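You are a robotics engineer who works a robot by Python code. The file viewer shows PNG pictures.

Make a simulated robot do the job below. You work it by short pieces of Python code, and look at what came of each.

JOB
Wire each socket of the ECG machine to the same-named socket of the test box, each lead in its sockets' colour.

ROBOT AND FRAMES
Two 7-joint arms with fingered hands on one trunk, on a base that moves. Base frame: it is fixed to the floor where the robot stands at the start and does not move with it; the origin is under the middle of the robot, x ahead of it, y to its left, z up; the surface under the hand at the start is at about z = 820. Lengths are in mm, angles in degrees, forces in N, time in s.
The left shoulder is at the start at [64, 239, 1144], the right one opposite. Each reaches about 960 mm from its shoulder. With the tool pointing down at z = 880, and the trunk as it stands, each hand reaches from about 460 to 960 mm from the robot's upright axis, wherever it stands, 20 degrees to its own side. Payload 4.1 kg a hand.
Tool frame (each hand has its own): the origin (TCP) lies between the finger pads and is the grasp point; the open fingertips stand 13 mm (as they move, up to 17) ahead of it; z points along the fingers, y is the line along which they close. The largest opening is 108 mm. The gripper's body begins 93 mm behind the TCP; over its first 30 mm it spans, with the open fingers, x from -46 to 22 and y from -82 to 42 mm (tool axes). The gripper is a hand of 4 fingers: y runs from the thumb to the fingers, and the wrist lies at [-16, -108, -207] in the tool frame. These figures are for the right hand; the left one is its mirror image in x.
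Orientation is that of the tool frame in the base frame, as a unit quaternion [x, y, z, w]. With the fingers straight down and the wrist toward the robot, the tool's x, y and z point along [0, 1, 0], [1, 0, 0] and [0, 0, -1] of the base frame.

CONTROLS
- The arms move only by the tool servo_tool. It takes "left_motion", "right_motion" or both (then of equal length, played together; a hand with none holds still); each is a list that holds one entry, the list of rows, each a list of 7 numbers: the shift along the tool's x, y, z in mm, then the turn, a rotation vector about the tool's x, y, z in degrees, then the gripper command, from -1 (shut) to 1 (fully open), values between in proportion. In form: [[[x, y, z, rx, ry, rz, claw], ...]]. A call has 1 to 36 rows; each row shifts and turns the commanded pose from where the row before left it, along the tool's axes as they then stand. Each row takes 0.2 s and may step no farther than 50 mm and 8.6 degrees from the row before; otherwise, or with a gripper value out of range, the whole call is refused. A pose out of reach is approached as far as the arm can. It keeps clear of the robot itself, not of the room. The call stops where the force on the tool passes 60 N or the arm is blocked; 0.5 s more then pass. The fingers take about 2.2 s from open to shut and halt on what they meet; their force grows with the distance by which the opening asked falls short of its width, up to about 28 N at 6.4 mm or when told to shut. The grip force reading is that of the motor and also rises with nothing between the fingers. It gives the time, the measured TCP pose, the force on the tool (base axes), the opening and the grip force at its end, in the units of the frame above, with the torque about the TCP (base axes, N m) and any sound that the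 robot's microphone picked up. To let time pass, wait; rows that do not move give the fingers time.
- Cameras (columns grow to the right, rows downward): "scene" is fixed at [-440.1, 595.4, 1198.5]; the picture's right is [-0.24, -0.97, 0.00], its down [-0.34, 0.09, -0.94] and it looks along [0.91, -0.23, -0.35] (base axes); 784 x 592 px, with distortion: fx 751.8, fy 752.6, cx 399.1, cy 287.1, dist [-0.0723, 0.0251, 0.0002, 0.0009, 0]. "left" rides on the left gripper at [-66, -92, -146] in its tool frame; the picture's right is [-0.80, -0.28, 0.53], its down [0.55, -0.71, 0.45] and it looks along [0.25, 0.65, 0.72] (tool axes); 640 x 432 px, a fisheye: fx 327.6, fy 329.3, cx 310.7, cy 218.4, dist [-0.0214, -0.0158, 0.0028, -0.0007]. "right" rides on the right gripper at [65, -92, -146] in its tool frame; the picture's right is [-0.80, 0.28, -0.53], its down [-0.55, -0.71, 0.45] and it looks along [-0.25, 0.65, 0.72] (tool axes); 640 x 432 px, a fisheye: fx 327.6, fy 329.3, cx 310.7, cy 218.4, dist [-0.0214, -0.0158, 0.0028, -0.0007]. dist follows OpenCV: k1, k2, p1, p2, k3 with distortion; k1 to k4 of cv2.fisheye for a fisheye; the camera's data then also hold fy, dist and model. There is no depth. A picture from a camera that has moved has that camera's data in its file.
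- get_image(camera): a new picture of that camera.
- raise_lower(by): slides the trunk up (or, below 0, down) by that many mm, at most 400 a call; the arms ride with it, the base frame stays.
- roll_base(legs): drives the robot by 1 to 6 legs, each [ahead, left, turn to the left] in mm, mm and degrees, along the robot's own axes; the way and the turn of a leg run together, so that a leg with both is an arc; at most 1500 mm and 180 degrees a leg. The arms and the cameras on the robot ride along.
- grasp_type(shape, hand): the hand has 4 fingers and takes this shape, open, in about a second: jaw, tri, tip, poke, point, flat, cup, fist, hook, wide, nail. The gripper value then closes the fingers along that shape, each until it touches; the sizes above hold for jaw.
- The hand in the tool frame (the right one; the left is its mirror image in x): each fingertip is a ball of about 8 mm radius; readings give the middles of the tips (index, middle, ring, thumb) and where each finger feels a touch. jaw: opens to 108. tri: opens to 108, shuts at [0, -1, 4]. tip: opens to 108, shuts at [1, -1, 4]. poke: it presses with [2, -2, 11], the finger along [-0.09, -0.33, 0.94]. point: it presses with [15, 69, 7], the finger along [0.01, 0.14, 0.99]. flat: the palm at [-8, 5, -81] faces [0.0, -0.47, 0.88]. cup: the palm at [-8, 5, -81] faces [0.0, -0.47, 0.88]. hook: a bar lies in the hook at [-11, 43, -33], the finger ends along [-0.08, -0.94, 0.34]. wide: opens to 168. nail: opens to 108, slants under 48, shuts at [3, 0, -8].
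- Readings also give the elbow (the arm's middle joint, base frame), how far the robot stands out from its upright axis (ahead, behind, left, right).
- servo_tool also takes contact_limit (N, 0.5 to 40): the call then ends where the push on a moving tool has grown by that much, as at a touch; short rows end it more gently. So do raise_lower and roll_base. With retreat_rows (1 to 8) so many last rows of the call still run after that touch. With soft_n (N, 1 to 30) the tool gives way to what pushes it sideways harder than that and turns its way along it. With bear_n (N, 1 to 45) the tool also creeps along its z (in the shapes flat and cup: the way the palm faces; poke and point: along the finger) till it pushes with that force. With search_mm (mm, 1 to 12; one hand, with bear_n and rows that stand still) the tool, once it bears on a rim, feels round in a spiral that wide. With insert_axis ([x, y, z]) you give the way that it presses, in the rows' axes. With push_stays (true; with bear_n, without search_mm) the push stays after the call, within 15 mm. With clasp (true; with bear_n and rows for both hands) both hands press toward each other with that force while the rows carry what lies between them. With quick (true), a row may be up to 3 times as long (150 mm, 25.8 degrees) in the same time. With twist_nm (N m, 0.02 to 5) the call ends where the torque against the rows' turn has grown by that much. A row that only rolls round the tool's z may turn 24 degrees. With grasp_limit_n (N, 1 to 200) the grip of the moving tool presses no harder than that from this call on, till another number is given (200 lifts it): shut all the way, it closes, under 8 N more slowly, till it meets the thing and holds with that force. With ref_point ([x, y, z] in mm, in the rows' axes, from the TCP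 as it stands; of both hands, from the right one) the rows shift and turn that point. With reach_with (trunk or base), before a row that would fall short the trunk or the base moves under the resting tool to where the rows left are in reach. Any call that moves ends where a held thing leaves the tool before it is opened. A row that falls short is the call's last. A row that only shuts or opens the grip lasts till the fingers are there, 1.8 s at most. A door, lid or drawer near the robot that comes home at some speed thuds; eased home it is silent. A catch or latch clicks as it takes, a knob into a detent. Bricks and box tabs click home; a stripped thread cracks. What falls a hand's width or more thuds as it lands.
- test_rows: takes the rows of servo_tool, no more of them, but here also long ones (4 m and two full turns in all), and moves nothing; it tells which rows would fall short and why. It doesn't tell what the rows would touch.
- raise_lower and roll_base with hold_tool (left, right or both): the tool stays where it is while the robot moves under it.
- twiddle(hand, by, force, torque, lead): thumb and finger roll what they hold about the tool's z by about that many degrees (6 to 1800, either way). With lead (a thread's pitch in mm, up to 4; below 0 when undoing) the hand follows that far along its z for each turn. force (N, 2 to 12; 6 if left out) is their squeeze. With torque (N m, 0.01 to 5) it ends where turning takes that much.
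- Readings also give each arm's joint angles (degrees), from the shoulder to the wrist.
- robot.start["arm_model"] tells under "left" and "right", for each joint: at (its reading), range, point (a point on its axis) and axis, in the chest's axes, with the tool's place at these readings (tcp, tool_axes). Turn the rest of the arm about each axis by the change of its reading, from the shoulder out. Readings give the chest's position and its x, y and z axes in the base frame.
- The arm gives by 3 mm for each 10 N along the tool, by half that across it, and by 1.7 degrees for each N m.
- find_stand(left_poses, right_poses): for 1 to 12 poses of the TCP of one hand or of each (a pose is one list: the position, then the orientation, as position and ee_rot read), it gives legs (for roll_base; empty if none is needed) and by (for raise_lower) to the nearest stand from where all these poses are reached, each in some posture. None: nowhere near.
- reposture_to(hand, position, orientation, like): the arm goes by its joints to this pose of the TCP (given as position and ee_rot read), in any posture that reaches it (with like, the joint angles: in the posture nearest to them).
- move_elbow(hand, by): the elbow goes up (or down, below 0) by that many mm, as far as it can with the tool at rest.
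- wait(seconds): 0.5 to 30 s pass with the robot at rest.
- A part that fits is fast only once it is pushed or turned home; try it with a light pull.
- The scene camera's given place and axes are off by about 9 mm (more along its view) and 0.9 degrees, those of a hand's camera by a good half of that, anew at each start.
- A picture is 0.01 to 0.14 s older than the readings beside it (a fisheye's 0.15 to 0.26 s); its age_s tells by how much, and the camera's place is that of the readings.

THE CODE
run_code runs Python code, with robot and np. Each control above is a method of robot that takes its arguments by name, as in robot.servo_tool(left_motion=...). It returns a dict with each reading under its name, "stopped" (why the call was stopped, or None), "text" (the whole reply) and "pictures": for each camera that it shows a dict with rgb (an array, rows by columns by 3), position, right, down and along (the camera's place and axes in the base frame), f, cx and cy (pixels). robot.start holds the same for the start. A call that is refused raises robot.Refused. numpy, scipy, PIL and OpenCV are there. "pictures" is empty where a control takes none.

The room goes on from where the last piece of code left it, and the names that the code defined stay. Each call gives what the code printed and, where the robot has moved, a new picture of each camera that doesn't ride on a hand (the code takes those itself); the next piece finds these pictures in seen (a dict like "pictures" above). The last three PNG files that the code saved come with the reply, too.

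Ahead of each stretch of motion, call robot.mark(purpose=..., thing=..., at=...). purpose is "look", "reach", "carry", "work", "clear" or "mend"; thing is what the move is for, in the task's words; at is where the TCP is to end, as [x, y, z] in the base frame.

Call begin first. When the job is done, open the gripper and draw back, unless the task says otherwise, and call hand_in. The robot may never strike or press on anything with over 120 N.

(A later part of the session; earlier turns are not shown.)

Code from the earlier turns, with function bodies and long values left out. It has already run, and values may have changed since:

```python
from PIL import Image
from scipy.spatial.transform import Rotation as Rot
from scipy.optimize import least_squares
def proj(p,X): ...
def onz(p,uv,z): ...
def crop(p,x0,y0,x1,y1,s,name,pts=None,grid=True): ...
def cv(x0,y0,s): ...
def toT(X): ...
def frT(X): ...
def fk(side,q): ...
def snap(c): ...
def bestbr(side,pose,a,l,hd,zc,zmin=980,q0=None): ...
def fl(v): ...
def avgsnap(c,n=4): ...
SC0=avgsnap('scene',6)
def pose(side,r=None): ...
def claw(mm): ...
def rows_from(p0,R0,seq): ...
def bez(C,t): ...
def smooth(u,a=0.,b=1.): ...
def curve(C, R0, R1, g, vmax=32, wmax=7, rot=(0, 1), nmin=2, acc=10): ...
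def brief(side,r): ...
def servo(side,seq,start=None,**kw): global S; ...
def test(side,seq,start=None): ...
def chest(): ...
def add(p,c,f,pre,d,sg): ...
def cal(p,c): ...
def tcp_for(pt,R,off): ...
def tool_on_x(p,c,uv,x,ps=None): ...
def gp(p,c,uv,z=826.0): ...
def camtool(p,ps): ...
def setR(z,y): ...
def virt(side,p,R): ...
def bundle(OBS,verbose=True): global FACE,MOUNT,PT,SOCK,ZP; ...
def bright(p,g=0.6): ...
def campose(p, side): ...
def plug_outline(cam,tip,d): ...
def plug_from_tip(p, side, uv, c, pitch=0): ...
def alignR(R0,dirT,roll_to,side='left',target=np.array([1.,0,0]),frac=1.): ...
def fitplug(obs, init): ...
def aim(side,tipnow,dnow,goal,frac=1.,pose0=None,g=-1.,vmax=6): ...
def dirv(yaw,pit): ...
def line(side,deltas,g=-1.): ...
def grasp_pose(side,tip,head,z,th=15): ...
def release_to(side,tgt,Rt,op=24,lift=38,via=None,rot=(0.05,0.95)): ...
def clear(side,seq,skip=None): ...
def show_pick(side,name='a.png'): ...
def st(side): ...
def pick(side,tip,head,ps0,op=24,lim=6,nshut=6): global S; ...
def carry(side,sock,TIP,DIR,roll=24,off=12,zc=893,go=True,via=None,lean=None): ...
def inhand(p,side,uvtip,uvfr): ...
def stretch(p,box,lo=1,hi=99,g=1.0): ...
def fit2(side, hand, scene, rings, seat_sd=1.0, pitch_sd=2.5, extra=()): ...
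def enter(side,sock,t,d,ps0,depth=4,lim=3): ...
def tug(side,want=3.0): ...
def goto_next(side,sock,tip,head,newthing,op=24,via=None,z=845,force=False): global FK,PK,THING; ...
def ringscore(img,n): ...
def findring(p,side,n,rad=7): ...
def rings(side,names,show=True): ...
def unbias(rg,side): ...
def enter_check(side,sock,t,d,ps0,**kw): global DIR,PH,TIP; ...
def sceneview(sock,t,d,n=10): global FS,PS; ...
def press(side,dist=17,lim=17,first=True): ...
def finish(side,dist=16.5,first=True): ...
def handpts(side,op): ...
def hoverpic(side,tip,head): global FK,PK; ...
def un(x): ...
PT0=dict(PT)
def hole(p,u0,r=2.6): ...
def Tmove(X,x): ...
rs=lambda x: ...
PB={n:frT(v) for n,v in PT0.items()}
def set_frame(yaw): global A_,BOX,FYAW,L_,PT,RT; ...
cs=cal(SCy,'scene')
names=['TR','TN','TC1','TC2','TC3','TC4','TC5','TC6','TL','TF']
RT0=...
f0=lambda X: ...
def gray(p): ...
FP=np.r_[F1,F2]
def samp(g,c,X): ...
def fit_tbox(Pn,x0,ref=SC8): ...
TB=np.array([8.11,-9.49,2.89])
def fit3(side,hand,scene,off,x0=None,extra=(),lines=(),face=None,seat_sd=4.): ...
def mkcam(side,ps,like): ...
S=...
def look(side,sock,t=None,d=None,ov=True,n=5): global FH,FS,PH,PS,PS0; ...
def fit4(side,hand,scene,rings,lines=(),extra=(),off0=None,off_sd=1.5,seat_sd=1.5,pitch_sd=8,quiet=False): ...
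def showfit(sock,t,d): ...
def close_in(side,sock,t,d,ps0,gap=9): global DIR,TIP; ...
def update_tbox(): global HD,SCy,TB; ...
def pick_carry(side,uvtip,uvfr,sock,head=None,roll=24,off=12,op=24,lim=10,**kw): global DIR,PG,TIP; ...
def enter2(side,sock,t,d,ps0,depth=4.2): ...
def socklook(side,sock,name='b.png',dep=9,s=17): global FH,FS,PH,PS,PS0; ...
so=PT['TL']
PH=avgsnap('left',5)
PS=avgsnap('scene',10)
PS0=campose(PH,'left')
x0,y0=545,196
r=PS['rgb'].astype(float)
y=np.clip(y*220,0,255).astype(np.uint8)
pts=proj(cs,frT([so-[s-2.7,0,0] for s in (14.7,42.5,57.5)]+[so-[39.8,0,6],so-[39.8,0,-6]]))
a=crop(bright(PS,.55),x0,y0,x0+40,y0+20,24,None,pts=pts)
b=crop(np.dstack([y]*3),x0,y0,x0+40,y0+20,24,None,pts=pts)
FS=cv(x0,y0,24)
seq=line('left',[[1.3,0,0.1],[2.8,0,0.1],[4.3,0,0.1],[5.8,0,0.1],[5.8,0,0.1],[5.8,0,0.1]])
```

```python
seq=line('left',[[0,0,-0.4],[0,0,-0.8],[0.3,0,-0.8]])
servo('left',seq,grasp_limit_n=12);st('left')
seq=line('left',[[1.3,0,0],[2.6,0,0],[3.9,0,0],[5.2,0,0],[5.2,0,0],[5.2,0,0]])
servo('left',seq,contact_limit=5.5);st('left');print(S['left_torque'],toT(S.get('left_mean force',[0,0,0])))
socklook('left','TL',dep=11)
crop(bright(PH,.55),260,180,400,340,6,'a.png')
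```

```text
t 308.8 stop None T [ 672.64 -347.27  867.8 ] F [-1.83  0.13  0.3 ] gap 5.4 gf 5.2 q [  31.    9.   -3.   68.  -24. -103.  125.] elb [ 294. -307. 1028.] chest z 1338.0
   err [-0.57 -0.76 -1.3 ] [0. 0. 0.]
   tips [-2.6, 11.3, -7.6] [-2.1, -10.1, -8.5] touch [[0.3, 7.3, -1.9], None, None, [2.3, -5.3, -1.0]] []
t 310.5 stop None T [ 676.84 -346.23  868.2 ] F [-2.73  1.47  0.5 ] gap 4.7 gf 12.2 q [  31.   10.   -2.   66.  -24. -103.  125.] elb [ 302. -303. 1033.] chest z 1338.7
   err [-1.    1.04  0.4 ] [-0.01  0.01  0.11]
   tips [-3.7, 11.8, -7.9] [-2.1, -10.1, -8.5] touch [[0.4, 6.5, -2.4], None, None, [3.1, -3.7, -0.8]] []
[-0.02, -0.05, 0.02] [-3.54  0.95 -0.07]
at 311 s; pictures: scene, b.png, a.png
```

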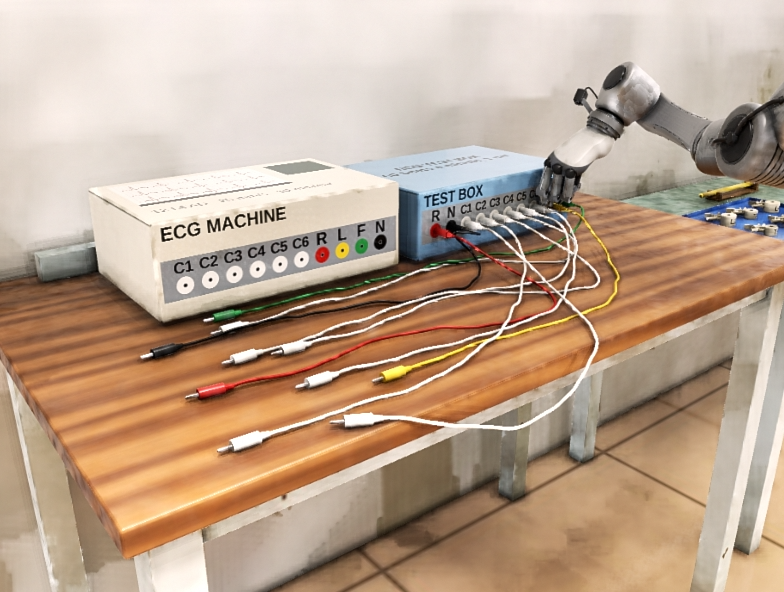

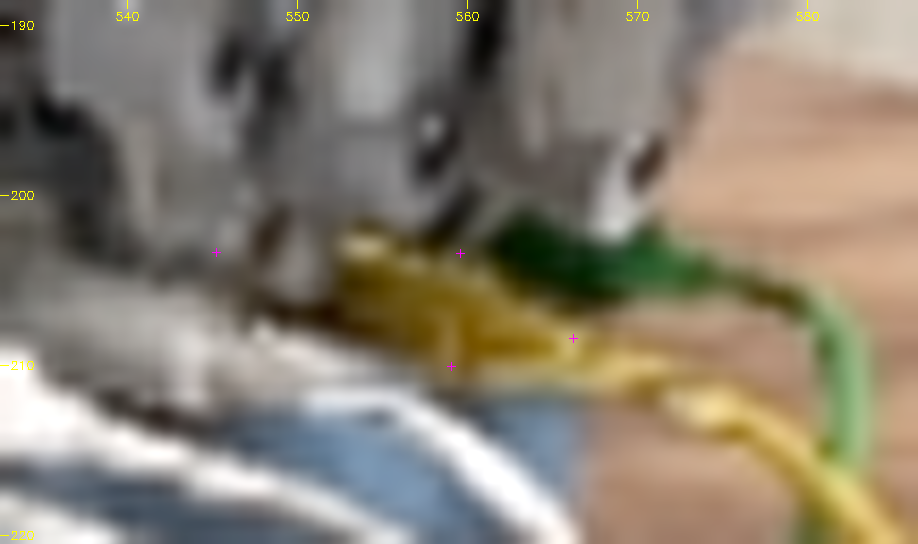

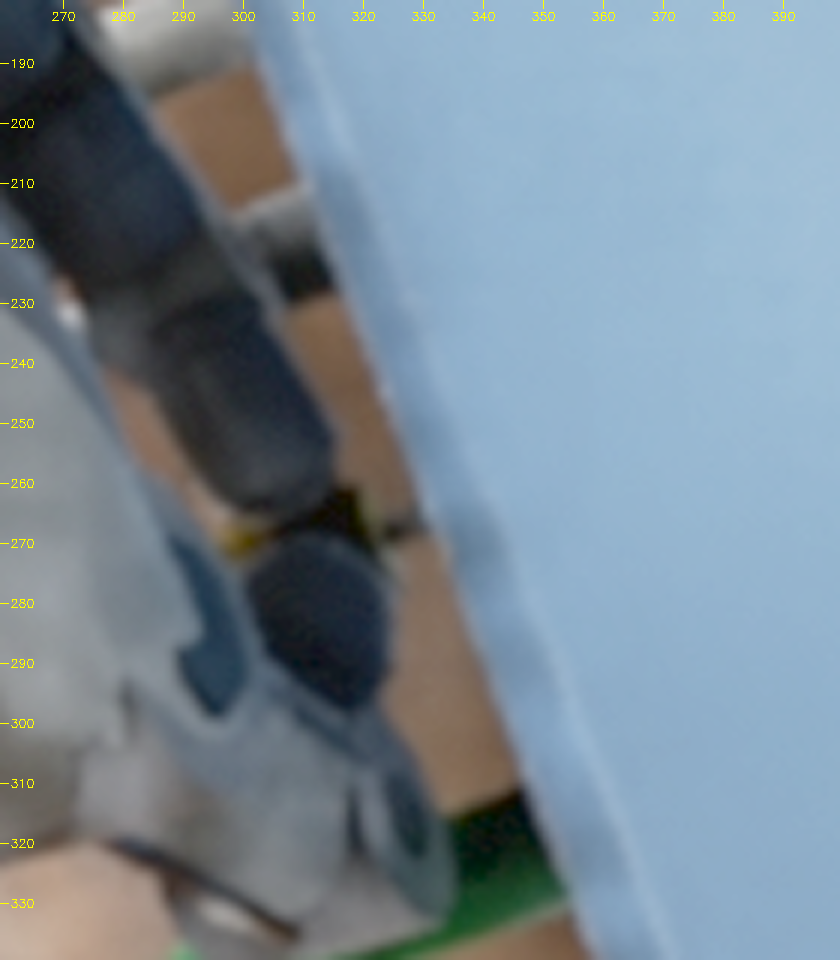

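```python
robot.mark(purpose="mend",thing="yellow lead's plug in socket L, gripped anew behind its shoulder",at=fl(frT(pose('left')[0]+[-25,0,-4])))
g=claw(16)
seq=line('left',[[-1,0,0.3],[-1,0,0.5],[-5,0,0.5],[-13,0,0.5],[-21,0,0],[-26,0,-1]],g=g)
servo('left',seq);st('left')
socklook('left','TL',dep=8)
crop(bright(PH,.55),270,200,400,320,7,'a.png');FH=cv(270,200,7)
```

```text
t 312.6 stop None T [ 652.25 -345.86  866.2 ] F [ 0.09 -0.49  0.4 ] gap 17.6 gf 0.1 q [  28.    8.   -3.   72.  -26. -105.  125.] elb [ 278. -303. 1019.] chest z 1338.7
   err [ 1.4   0.37 -1.  ] [ 0.01 -0.01 -0.11]
   tips [-2.4, 17.2, -6.8] [-0.9, -17.2, -9.2] touch None []
at 313 s; pictures: scene, b.png, a.png
```

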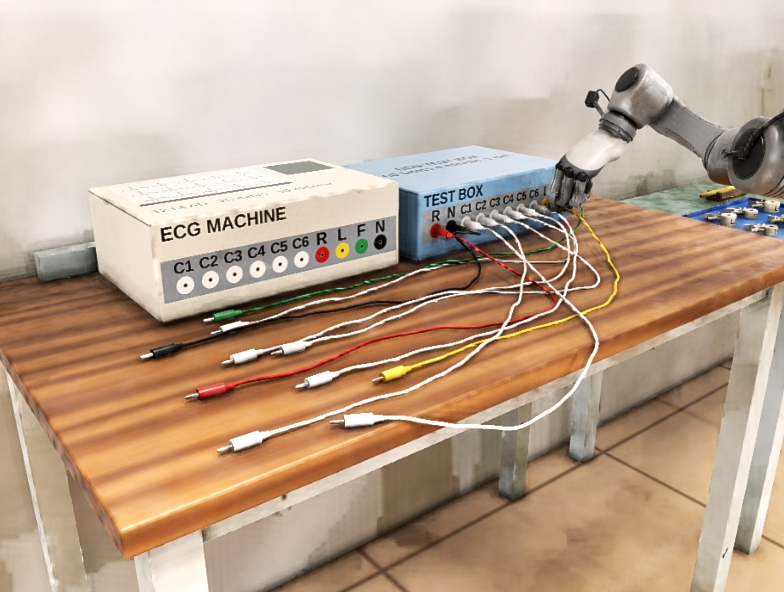

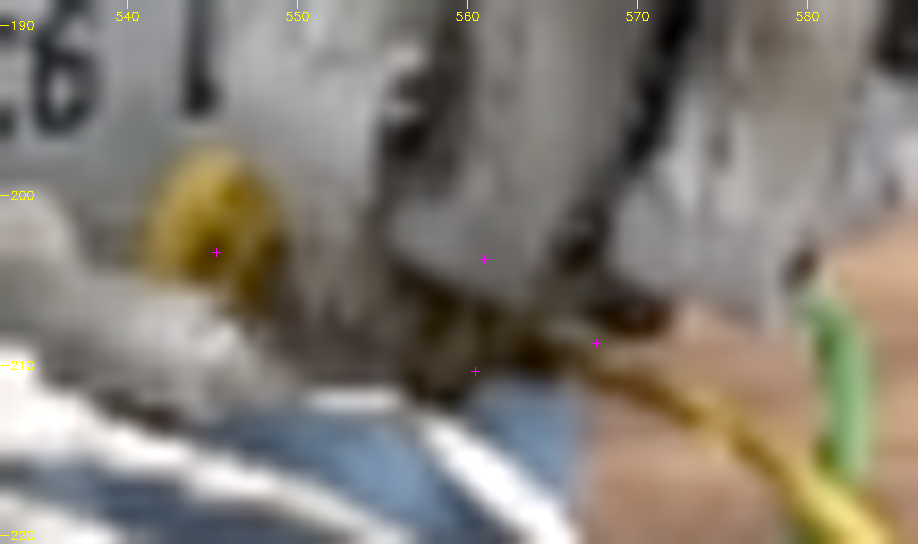

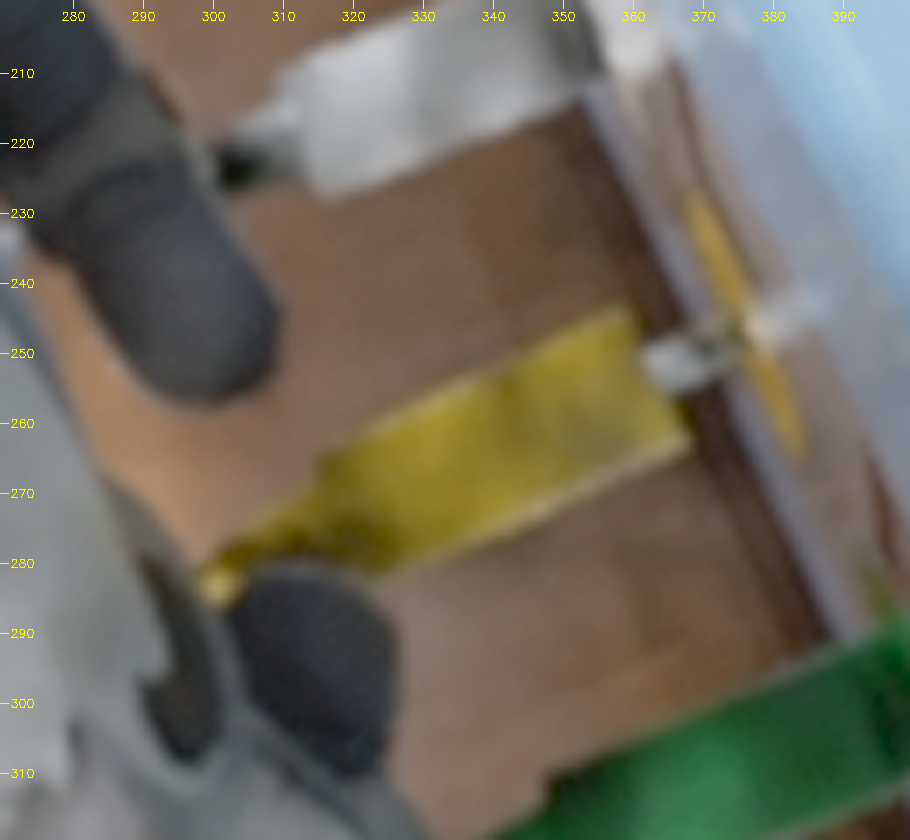

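```python
so=PT['TL'];ch0=cal(PH,'left');p0,R0=PS0
def rs(x):
    c=dict(ch0);c['position']=ch0['position']+frT(x[3:6]);d=dirv(x[1],x[2]);t=so+d*x[0];r=[]
    for X,uv,w in [(so,FH(745,333),.5),(t-d*14.7,FH(658,375),.5),(t-d*42.7,FH(358,522),.6),(PT['TC6']-[28,0,0],FH(305,135),.8),(PT['TF']-[28,0,6*0]+[0,0,0],FH(572,850),3)]:r.append((proj(c,frT(X))[0]-uv)/w)
    a,b=proj(cs,frT([t,t-d*57]));e=(a-b)/np.linalg.norm(a-b);uv=FS(575,362);r.append([(e[0]*(uv[1]-b[1])-e[1]*(uv[0]-b[0]))/.4])
    r.append((x[3:6]-[-2.3,-0.7,-0.5])/1.5)
    return np.concatenate(r)
s=least_squares(rs,np.r_[6.7,0,3,0,0,0]);print(s.x,rs(s.x).round(1))
d=dirv(*s.x[1:3]);t=so+d*s.x[0];pp=p0+s.x[3:6];rear=t-d*42.7
ballm=np.array([-2.5,-0.3,-8.3]);print('rear-so',rear-so,'balls-so',pp+R0@ballm-so,'rear in tool',R0.T@(rear-pp))
goal=rear-d*7.5+[0,0,5.0];mv=goal-(pp+R0@ballm);print('move',mv,'reading after',p0+mv)
```

```text
[ 7.14  2.03  4.04 -2.09  0.16  1.28] [ 0.1 -0.8  1.1 -0.7 -1.4  0.7 -0.2  1.3 -0.2 -0.3  0.4  0.1  0.6  1.2]
rear-so [-35.45  -1.26  -2.5 ] balls-so [-41.54  -0.41   8.61] rear in tool [-5.3  -0.45  4.08]
move [-1.39 -1.11 -6.64] reading after [ 652.39 -348.13  859.94]
at 313 s; pictures: none, as the robot has not moved
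```

```python
p0,R0=pose('left')
seq=[(p0+[-1.4,-0.7,-1.8],R0,claw(9)),(p0+[-1.4,-1.0,-4.8],R0,claw(9)),(p0+[-1.4,-1.0,-4.8],R0,-1.),(p0+[-1.4,-1.0,-4.8],R0,-1.)]
servo('left',seq,grasp_limit_n=12);st('left')
socklook('left','TL',dep=8)
crop(bright(PH,.55),270,200,400,320,7,'a.png');FH=cv(270,200,7)
```

```text
t 315.3 stop None T [ 651.22 -347.25  861.4 ] F [-3.71  0.39  0.7 ] gap 0.0 gf 10.6 q [  28.    8.   -3.   72.  -26. -104.  125.] elb [ 273. -301. 1018.] chest z 1338.7
   err [ 0.38 -0.39 -0.  ] [0. 0. 0.]
   tips [-4.3, 7.5, -7.3] [-2.2, -8.0, -7.9] touch [[-6.0, 4.0, -1.1], None, None, [-2.2, -2.9, -1.2]] []
at 315 s; pictures: scene, b.png, a.png
```

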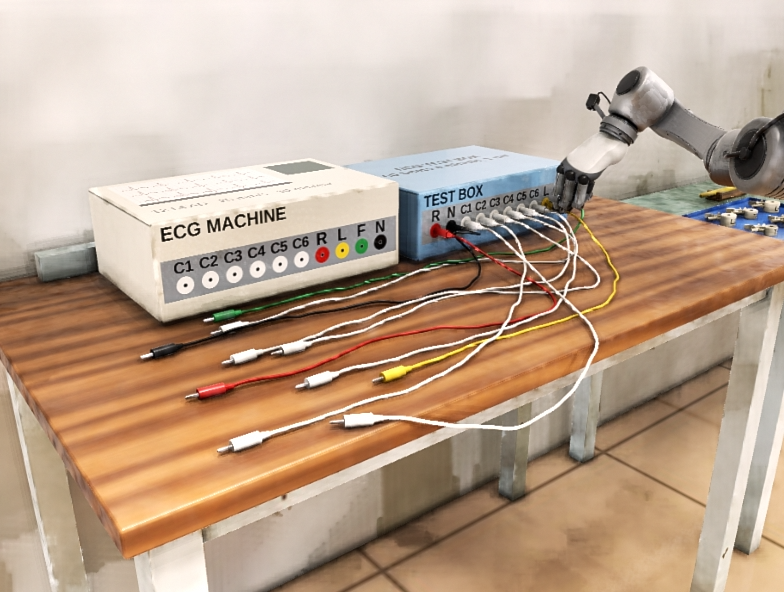

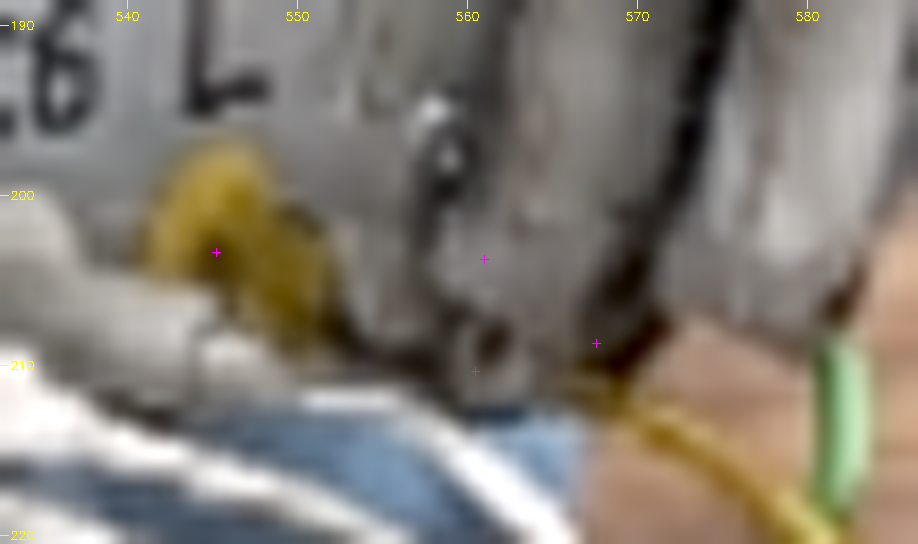

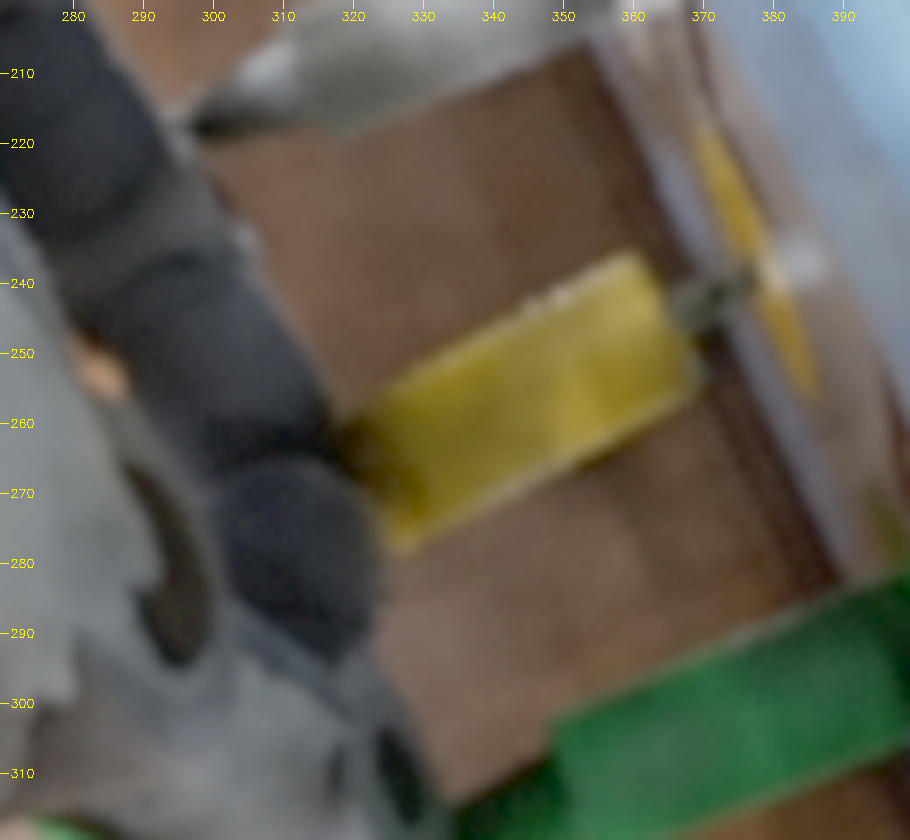

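```python
p0,R0=pose('left')
robot.mark(purpose="mend",thing="yellow lead's plug in socket L, gripped anew with the fingertip pinch",at=fl(frT(p0+[14,0,2])))
seq=[(p0+[-1.5,0,4],R0,claw(10)),(p0+[-1,0,14],R0,claw(22)),(p0+[3,0,26],R0,claw(35)),(p0+[8,0,34],R0,claw(45))]
servo('left',seq)
S=robot.grasp_type(shape='tip',hand='left');brief('left',S);print(S['left_fingertips'])
socklook('left','TL',dep=7)
crop(bright(PH,.55),260,200,420,360,6,'a.png');FH=cv(260,200,6)
```

```text
t 316.6 stop None T [ 659.72 -348.34  895.9 ] F [-0.18  0.54  0.6 ] gap 28.2 gf 0.1 q [  30.    8.   -2.   74.  -26. -108.  122.] elb [ 290. -306. 1022.] chest z 1339.1
   err [ 0.5  -1.09  0.5 ] [-0.01  0.01  0.11]
t 317.7 stop None T [ 659.59 -348.38  895.8 ] F [-0.81  0.4  -0.8 ] gap 104.4 gf 0.1 q [  30.    8.   -2.   74.  -26. -108.  122.] elb [ 290. -306. 1022.] chest z 1339.1
[[0.2, 61.0, 3.1], [9.2, -4.8, -51.1], [27.0, -6.7, -59.6], [7.0, -59.5, 2.0]]
at 318 s; pictures: scene, b.png, a.png
```

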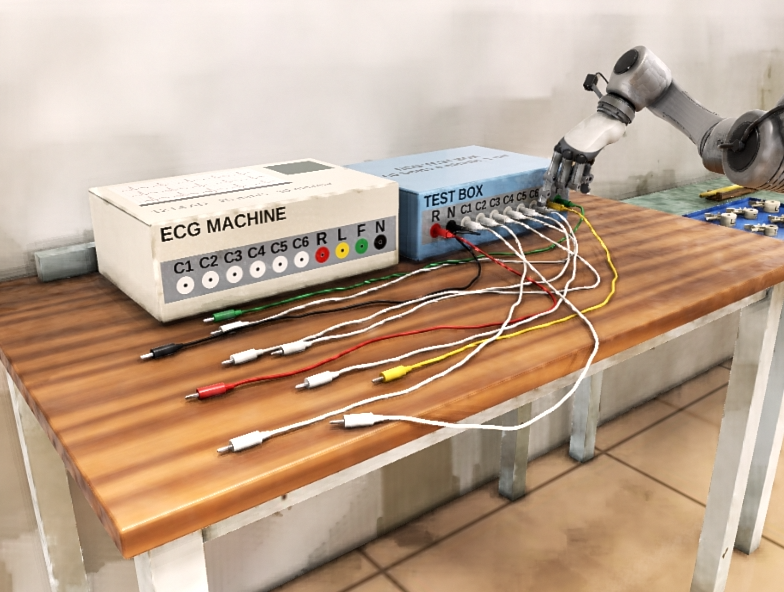

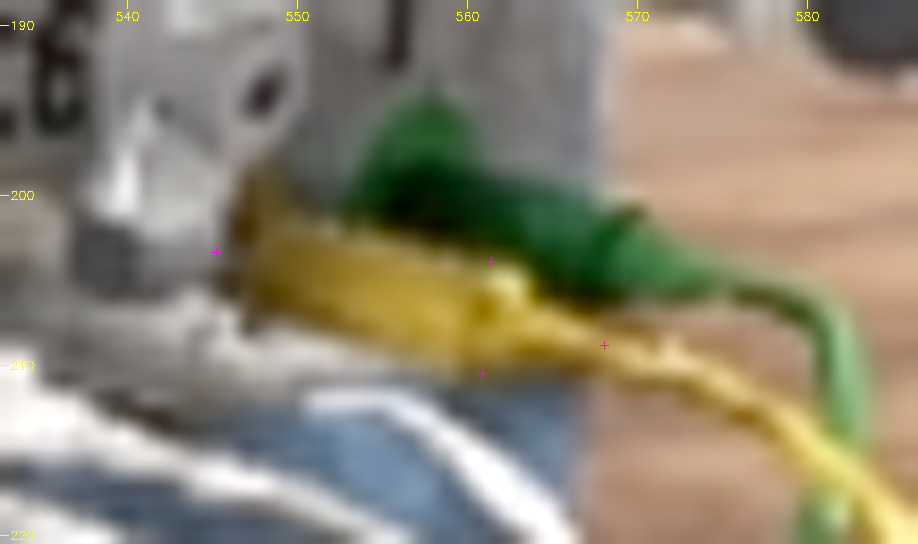

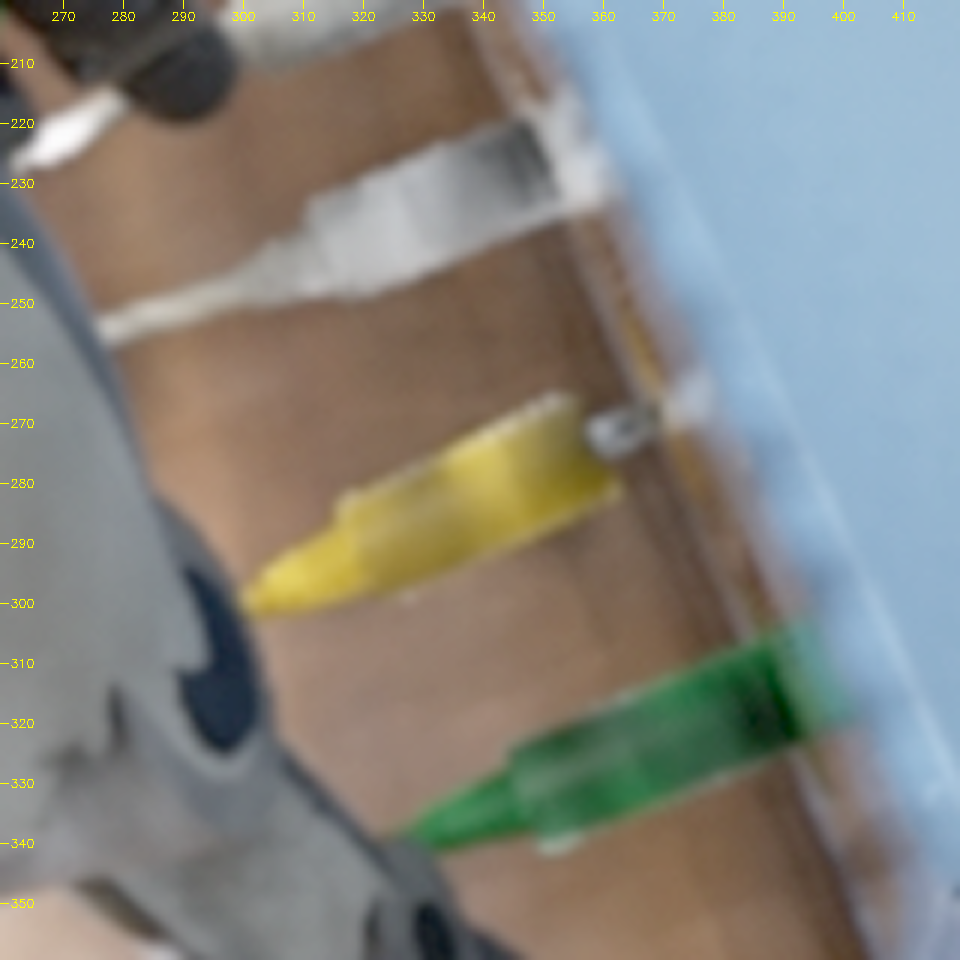

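```python
so=PT['TL'];ch0=cal(PH,'left');p0,R0=PS0
def rs(x):
    c=dict(ch0);c['position']=ch0['position']+frT(x[3:6]);d=dirv(x[1],x[2]);t=so+d*x[0];r=[]
    for X,uv,w in [(so,FH(660,412),.7),(t-d*14.7,FH(592,441),.5),(t-d*42.7,FH(355,545),.6),(t-d*57,FH(245,602),.8),(PT['TC6']-[28,0,0],FH(327,252),.6),(PT['TF']-[28,0,0],FH(529,801),.6)]:r.append((proj(c,frT(X))[0]-uv)/w)
    a,b=proj(cs,frT([t,t-d*57]));e=(a-b)/np.linalg.norm(a-b);uv=FS(590,350);r.append([(e[0]*(uv[1]-b[1])-e[1]*(uv[0]-b[0]))/.4])
    r.append((x[3:6]-[-2.3,-0.7,-0.5])/1.5)
    return np.concatenate(r)
s=least_squares(rs,np.r_[6.7,0,3,0,0,0]);print(s.x,rs(s.x).round(1))
d=dirv(*s.x[1:3]);t=so+d*s.x[0];pp=p0+s.x[3:6]
gpt=t-d*33;tgt=tcp_for(gpt,R0,[0.5,-0.7,2.0]);print(gpt-so,tgt-pp)
hv=np.array([tgt[0],tgt[1],pp[2]-3])
seq=[(pp+(hv-pp)*f,R0,claw(19)) for f in (.25,.5,.75,1)]+[(hv,R0,claw(19))]
servo('left',seq,start=(pp,R0));print(S['left_fingertips'])
seq=curve([hv,tgt],R0,R0,claw(19),vmax=6,acc=3)
servo('left',seq,start=(hv,R0),contact_limit=3);st('left')
socklook('left','TL',dep=7)
crop(bright(PH,.55),260,200,420,360,6,'a.png');FH=cv(260,200,6)
```

```text
[ 6.68  1.46  1.85 -1.72 -0.43  0.08] [ 0.8 -0.8  1.  -0.1  0.3  0.9 -1.8 -0.4  0.4  0.8 -1.2 -0.7  0.4  0.4  0.2  0.4]
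[-26.3   -0.67  -0.85] [  9.07   2.69 -25.86]
t 319.2 stop None T [ 668.39 -344.38  893.  ] F [ 0.05 -0.58 -0.8 ] gap 28.7 gf 0.0 q [  30.    9.   -2.   72.  -25. -106.  123.] elb [ 294. -307. 1028.] chest z 1339.1
   err [1.4  1.53 1.07] [-0.07 -0.13 -0.01]
[[0.4, 21.2, 5.3], [9.2, -4.8, -51.1], [27.0, -6.7, -59.6], [1.7, -24.0, 3.1]]
t 321.3 stop stopped in row 5 (left hand): the force on the tool changed by as much as was asked; the commanded pose now lies on the row's line, as far along as the tool got T [ 669.28 -343.93  871.1 ] F [ 0.45 -0.22  2.  ] gap 17.4 gf 0.1 q [  30.    9.   -2.   69.  -25. -104.  124.] elb [ 289. -306. 1027.] chest z 1339.1
   err [2.29 1.98 2.03] [ 0.04 -0.15  0.  ]
   tips [-0.5, 15.4, 4.0] [1.0, -17.6, 2.8] touch [[0.7, 31.1, -10.5], None, None, None] []
at 321 s; pictures: scene, b.png, a.png
```

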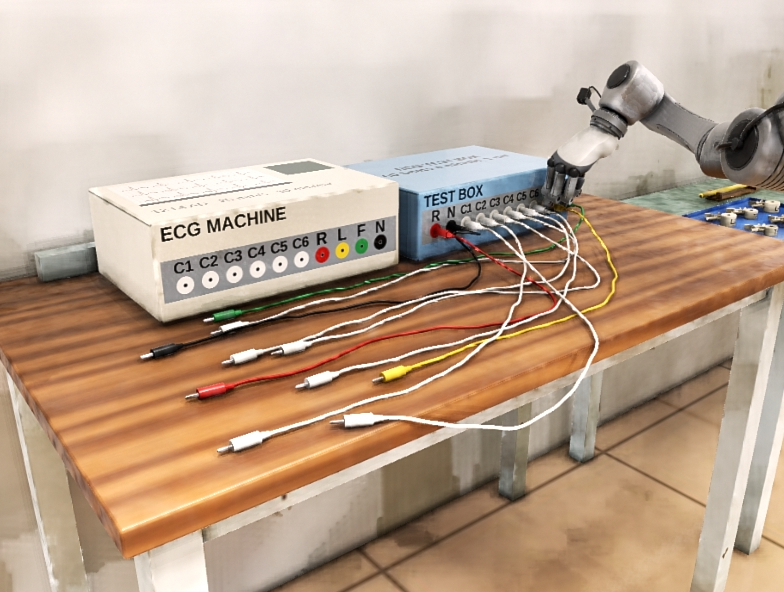

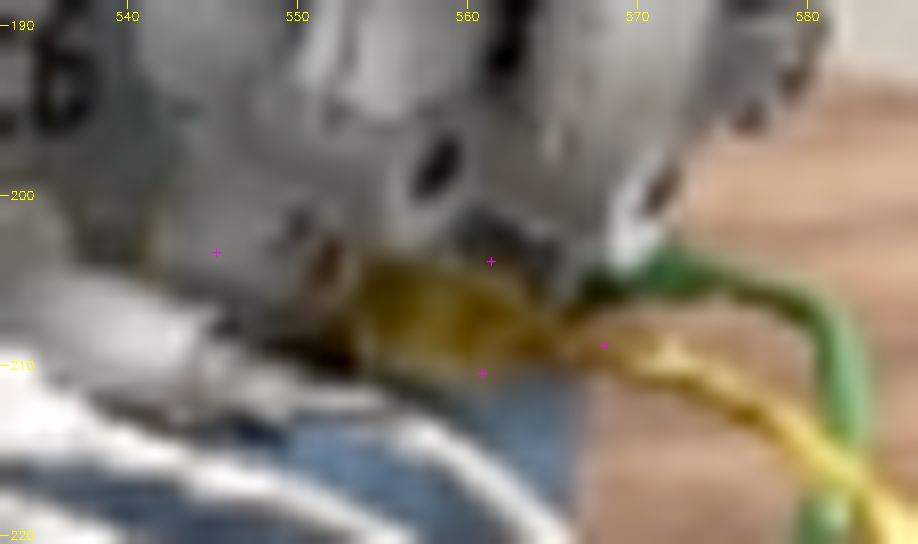

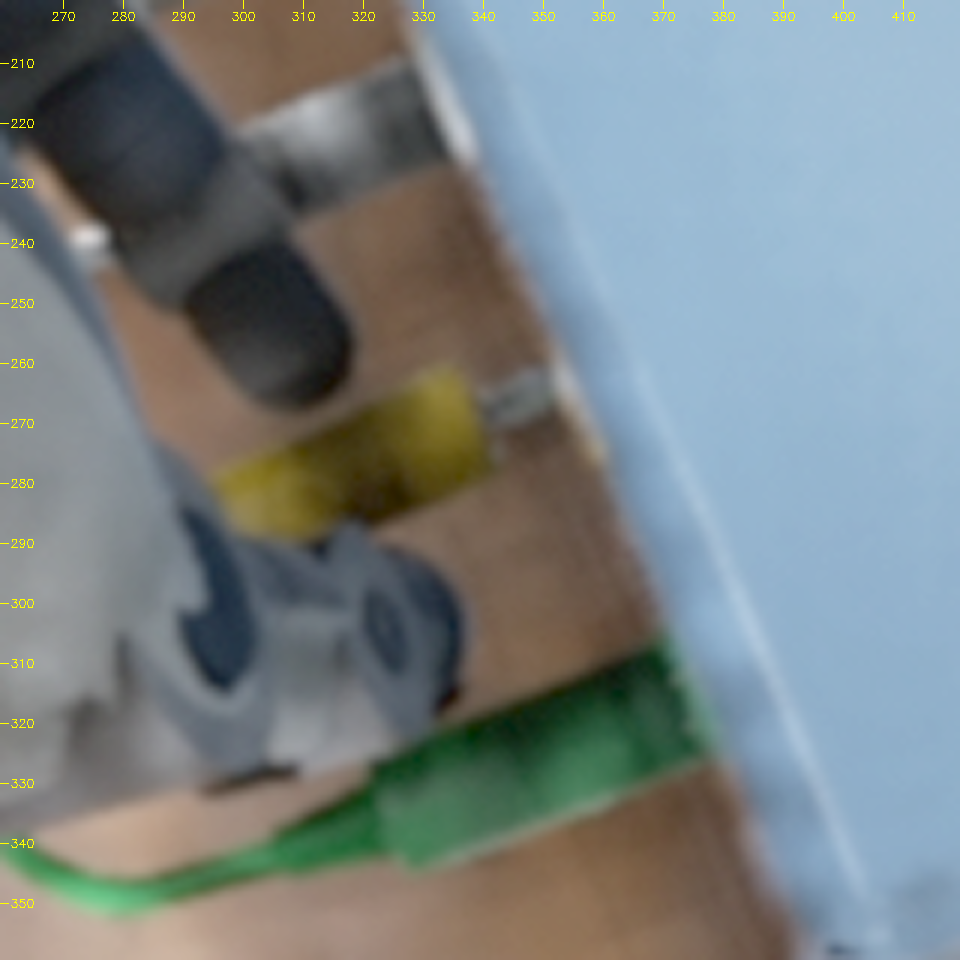

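```python
ch0=cal(PH,'left');p0,R0=PS0
def rs(x):
    c=dict(ch0);c['position']=ch0['position']+frT(x);r=[]
    for X,uv,w in [(t-d*14.7,FH(478,418),.6),(PT['TF']-[28,0,0],FH(394,817),.6),(PT['TC6']-[0.5,0,0],FH(432,107),1.),(PT['TF']-[0.5,0,0],FH(685,702),1.)]:r.append((proj(c,frT(X))[0]-uv)/w)
    r.append((x-[-2.,-0.7,-0.3])/1.2)
    return np.concatenate(r)
s2=least_squares(rs,np.zeros(3));print(s2.x,rs(s2.x).round(1));pp=p0+s2.x
print('grip point in tool',R0.T@(gpt-pp))
R1=Rot.from_euler('x',8,degrees=True).as_matrix()@R0
print('index knuckle rise',(R1@[0,31,-10]-R0@[0,31,-10]))
tgt=tcp_for(gpt,R1,[0.5,-0.8,2.5]);print(tgt-pp)
if np.linalg.norm(tgt-pp)<5:
    Rh=Rot.from_euler('x',4.5,degrees=True).as_matrix()@R0
    seq=[(pp+[0,-0.3,0.2],Rh,claw(19)),((pp+tgt)/2,R1,claw(19)),(tgt,R1,claw(19)),(tgt,R1,-1.),(tgt,R1,-1.)]
    servo('left',seq,start=(pp,R0),grasp_limit_n=10);st('left')
    socklook('left','TL',dep=7)
    crop(bright(PH,.55),260,200,420,360,6,'a.png');FH=cv(260,200,6)
```

```text
[-1.28  0.19 -0.33] [ 0.5 -0.5 -0.5 -0.1  0.9  0.6 -0.4 -0.1  0.6  0.7 -0. ]
grip point in tool [ 1.76 -1.39  4.22]
index knuckle rise [ 0.   -1.33  4.32]
[-0.73 -1.1  -1.83]
t 323.8 stop None T [ 668.3  -346.34  869.  ] F [ 0.81 -0.85  0.3 ] gap 7.7 gf 8.4 q [  32.    8.   -6.   63.  -30. -105.  126.] elb [ 298. -315. 1032.] chest z 1339.1
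   err [ 1.46 -0.21 -0.66] [-0.16 -0.08  0.12]
   tips [-0.5, 10.6, 4.5] [-1.1, -11.7, 2.7] touch [[-1.6, 5.9, 1.7], None, None, [-1.0, -5.3, 1.3]] []
at 324 s; pictures: scene, b.png, a.png
```

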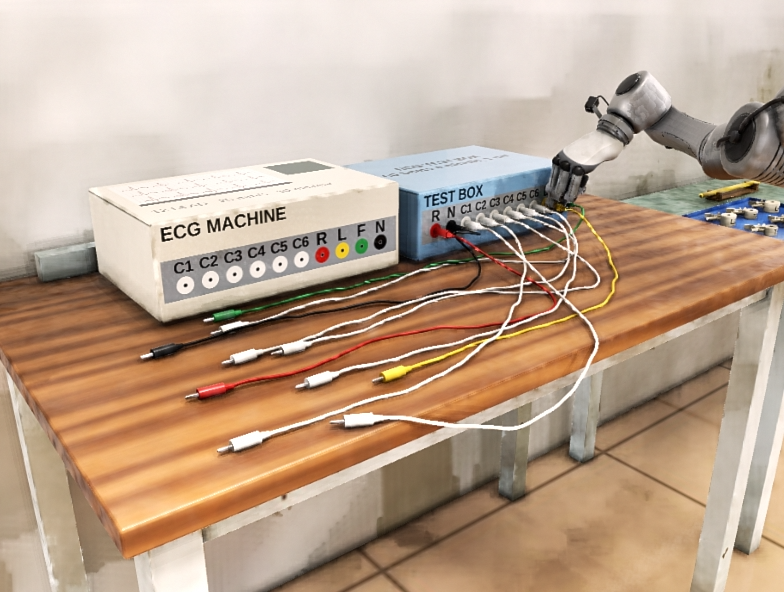

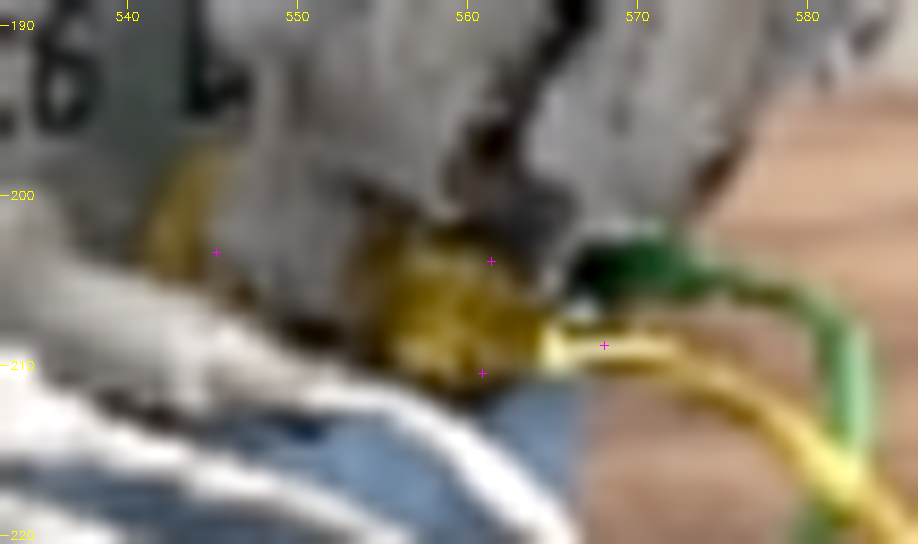

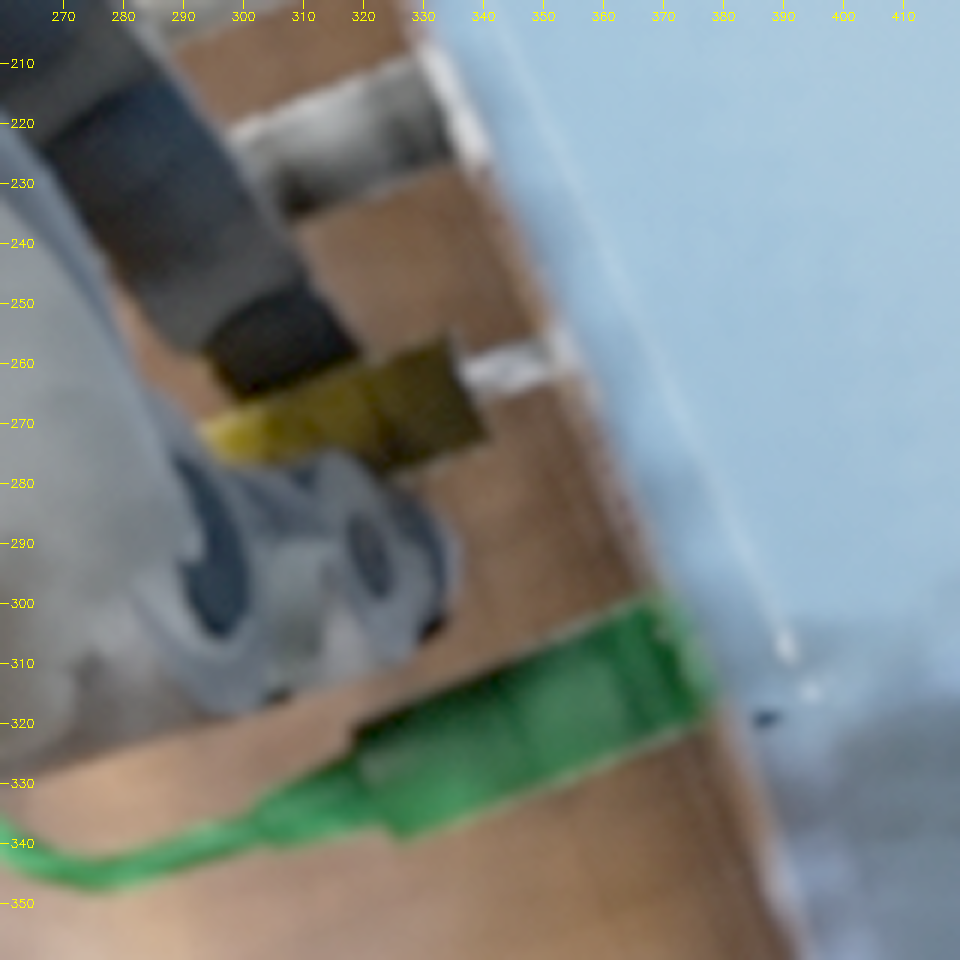

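```python
robot.mark(purpose="work",thing="yellow lead's plug into socket L",at=fl(frT(pose('left')[0]+[9,0,0.6])))
seq=line('left',[[0.5,0,0.3],[1,0,0.6]]+[[a,0,0.6] for a in np.linspace(1,16,8)[1:]]+[[16,0,0.6]])
servo('left',seq,contact_limit=16,grasp_limit_n=22);st('left')
if 'snap' in S['text']:
    a=pose('left')[0][0];tug('left',want=3);print('moved',a-pose('left')[0][0])
socklook('left','TL',dep=14.5)
```

```text
t 326.3 stop None T [ 681.01 -347.51  867.8 ] F [-9.12 -2.4  -1.4 ] gap 6.3 gf 22.1 q [  34.    9.   -5.   59.  -29. -103.  127.] elb [ 309. -321. 1043.] chest z 1338.6
   err [-3.3  -1.17 -1.8 ] [0.16 0.2  0.03]
   tips [-2.1, 7.8, 2.9] [-1.1, -9.1, 2.4] touch [[-3.3, 5.2, -0.2], None, None, [-2.3, -4.6, -1.6]] []
at 326 s; pictures: scene, b.png, a.png
```

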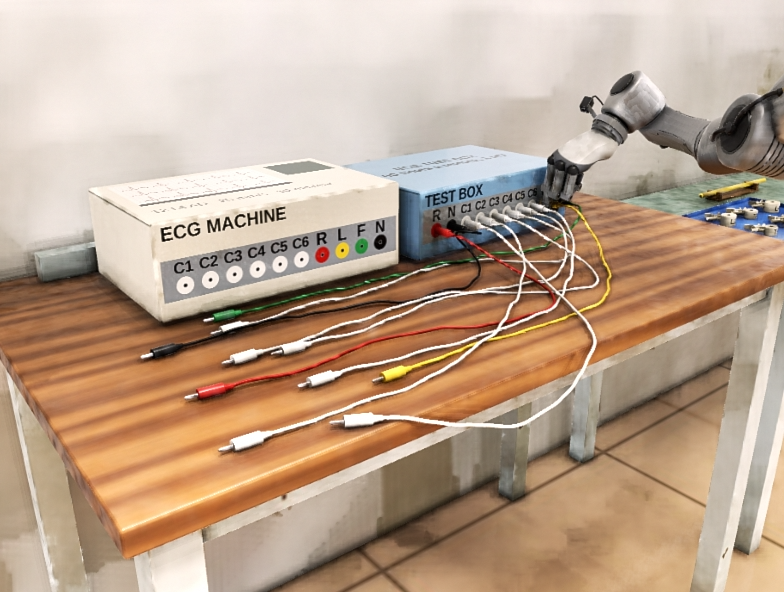

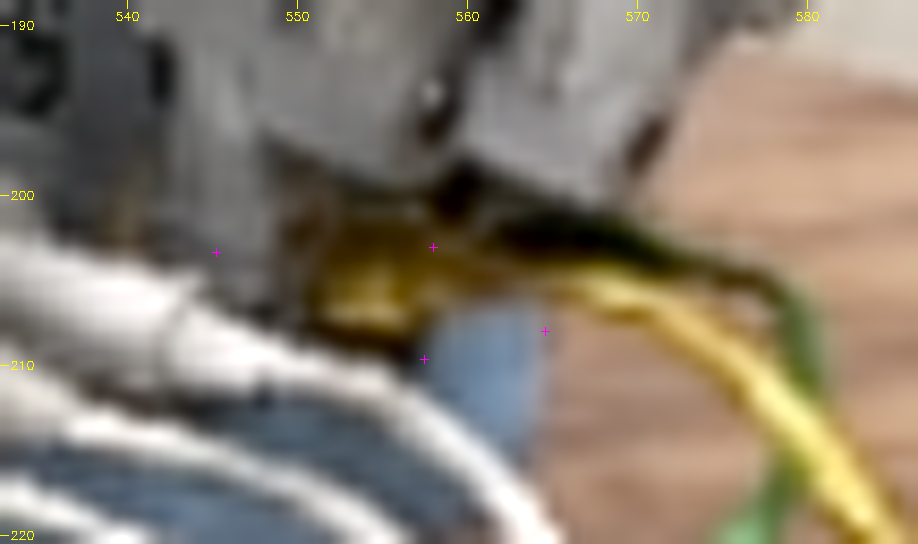

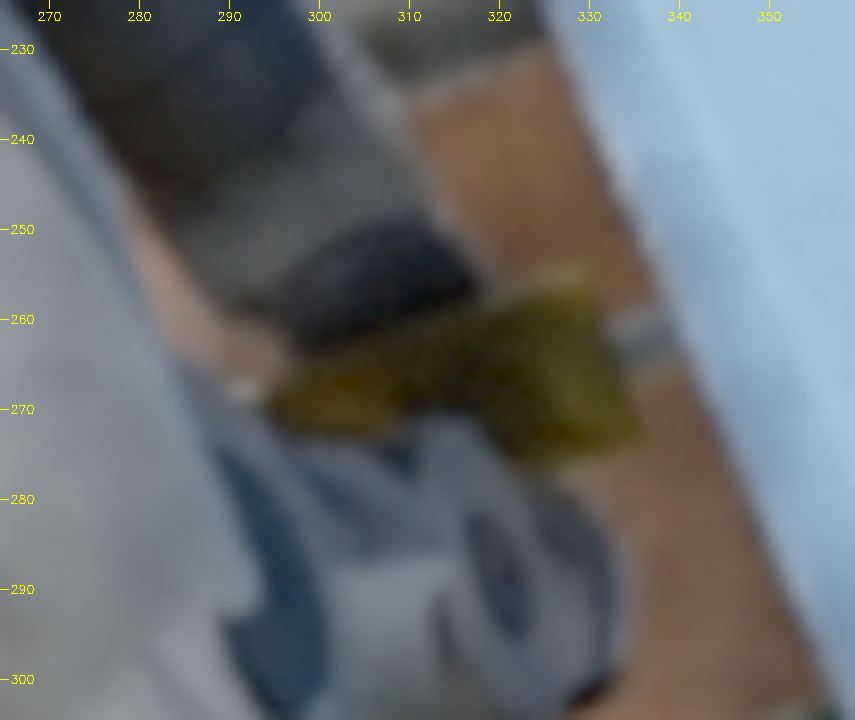

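```python
TBold=TB.copy();FYold=FYAW
SCy=avgsnap('scene',8)
FPall=FP.copy();FP=FPall[FPall[:,1]>-250]
X=fit_tbox(SCy,TB+[3,-2,1],SC0);FP=FPall
print(X-TB)
for n in ['TR','TL']:print(n,toT(f0(Tmove(PT0[n],X)))-PT[n])
print(S['text'].split('\n')[:12])
crop(SCy,380,135,620,275,4,'a.png')
crop(SC0,0,200,240,340,4,'c.png')
```

```text
[ 12.37 -11.86   4.11   1.04] 8.437637206801881 23.47190656717475 [0.08 0.08 0.03 0.01]
[ 4.25 -2.37  1.21]
TR [ 0.88 -2.61  0.  ]
TL [ 6.64 -2.55  0.  ]
['time: 326.3', 'left_position: [764.5, -8.7, 867.8]', 'left_ee_rot: [-0.234, 0.962, 0.065, 0.126]', 'left_ft_force: [-7.1, -6.2, -1.4]', 'left_torque: [0.01, -0.02, 0.0]', 'left_finger_gap: 6.3', 'left_grasp_force: 22.1', 'left_shape: tip', 'left_fingertips: [[-2.1, 7.8, 2.9], [9.1, -1.6, -64.6], [27.1, -6.1, -70.9], [-1.1, -9.1, 2.4]]', 'left_touch: [[-3.3, 5.2, -0.2], -, -, [-2.3, -4.6, -1.6]]', 'left_joint angles: [33.7, 8.9, -5.3, 59.0, -28.8, -103.1, 126.9]', 'left_elbow: [419.0, -150.4, 1042.8]']
at 326 s; pictures: a.png, c.png
```

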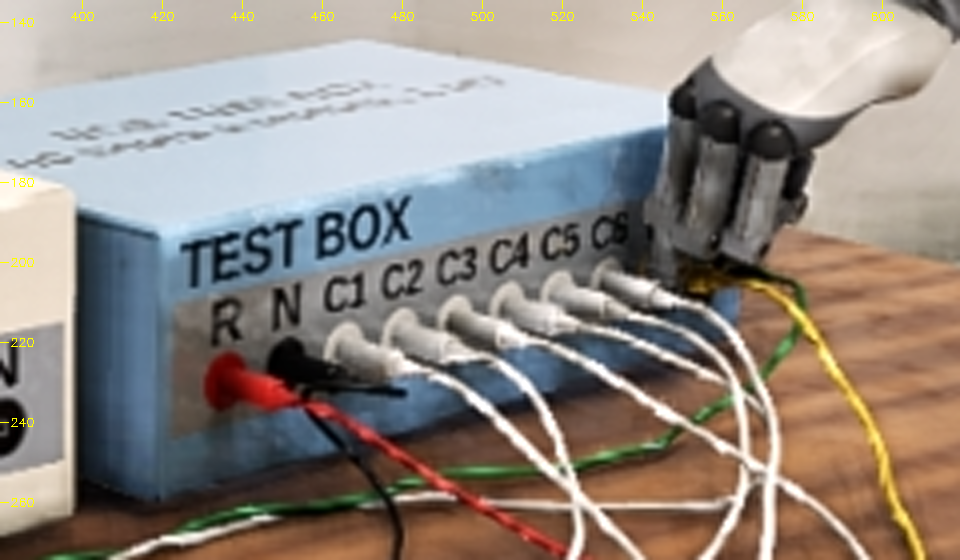

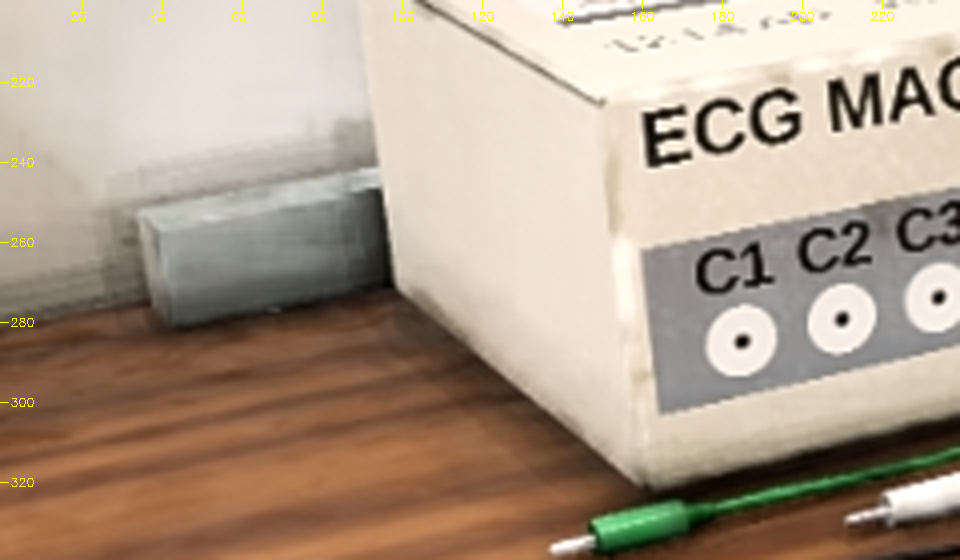

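```python
TB=X
for n in names:PB[n]=f0(Tmove(PT0[n],TB))
set_frame(23.546667+TB[2]-0.06);HD=-90-(FYAW-23.546667)
PRy=avgsnap('right',5);crop(bright(PRy,.7),0,60,220,300,4,'a.png')
Image.fromarray(bright(PRy,.8)['rgb']).save('c.png')
for uv in [(42,281),(70,276.5),(97,271.5)]:print('rail foot',onz(cs,uv,819.3)[0]@RT0)
print('machine foot',onz(cs,(161,322),819.3)[0]@RT0, onz(cs,(99,272),819.3)[0]@RT0)
```

```text
rail foot [973.18 485.61 819.3 ]
rail foot [967.99 446.34 819.3 ]
rail foot [965.99 406.41 819.3 ]
machine foot [716.81 402.44 819.3 ] [961.76 404.68 819.3 ]
at 326 s; pictures: a.png, c.png
```

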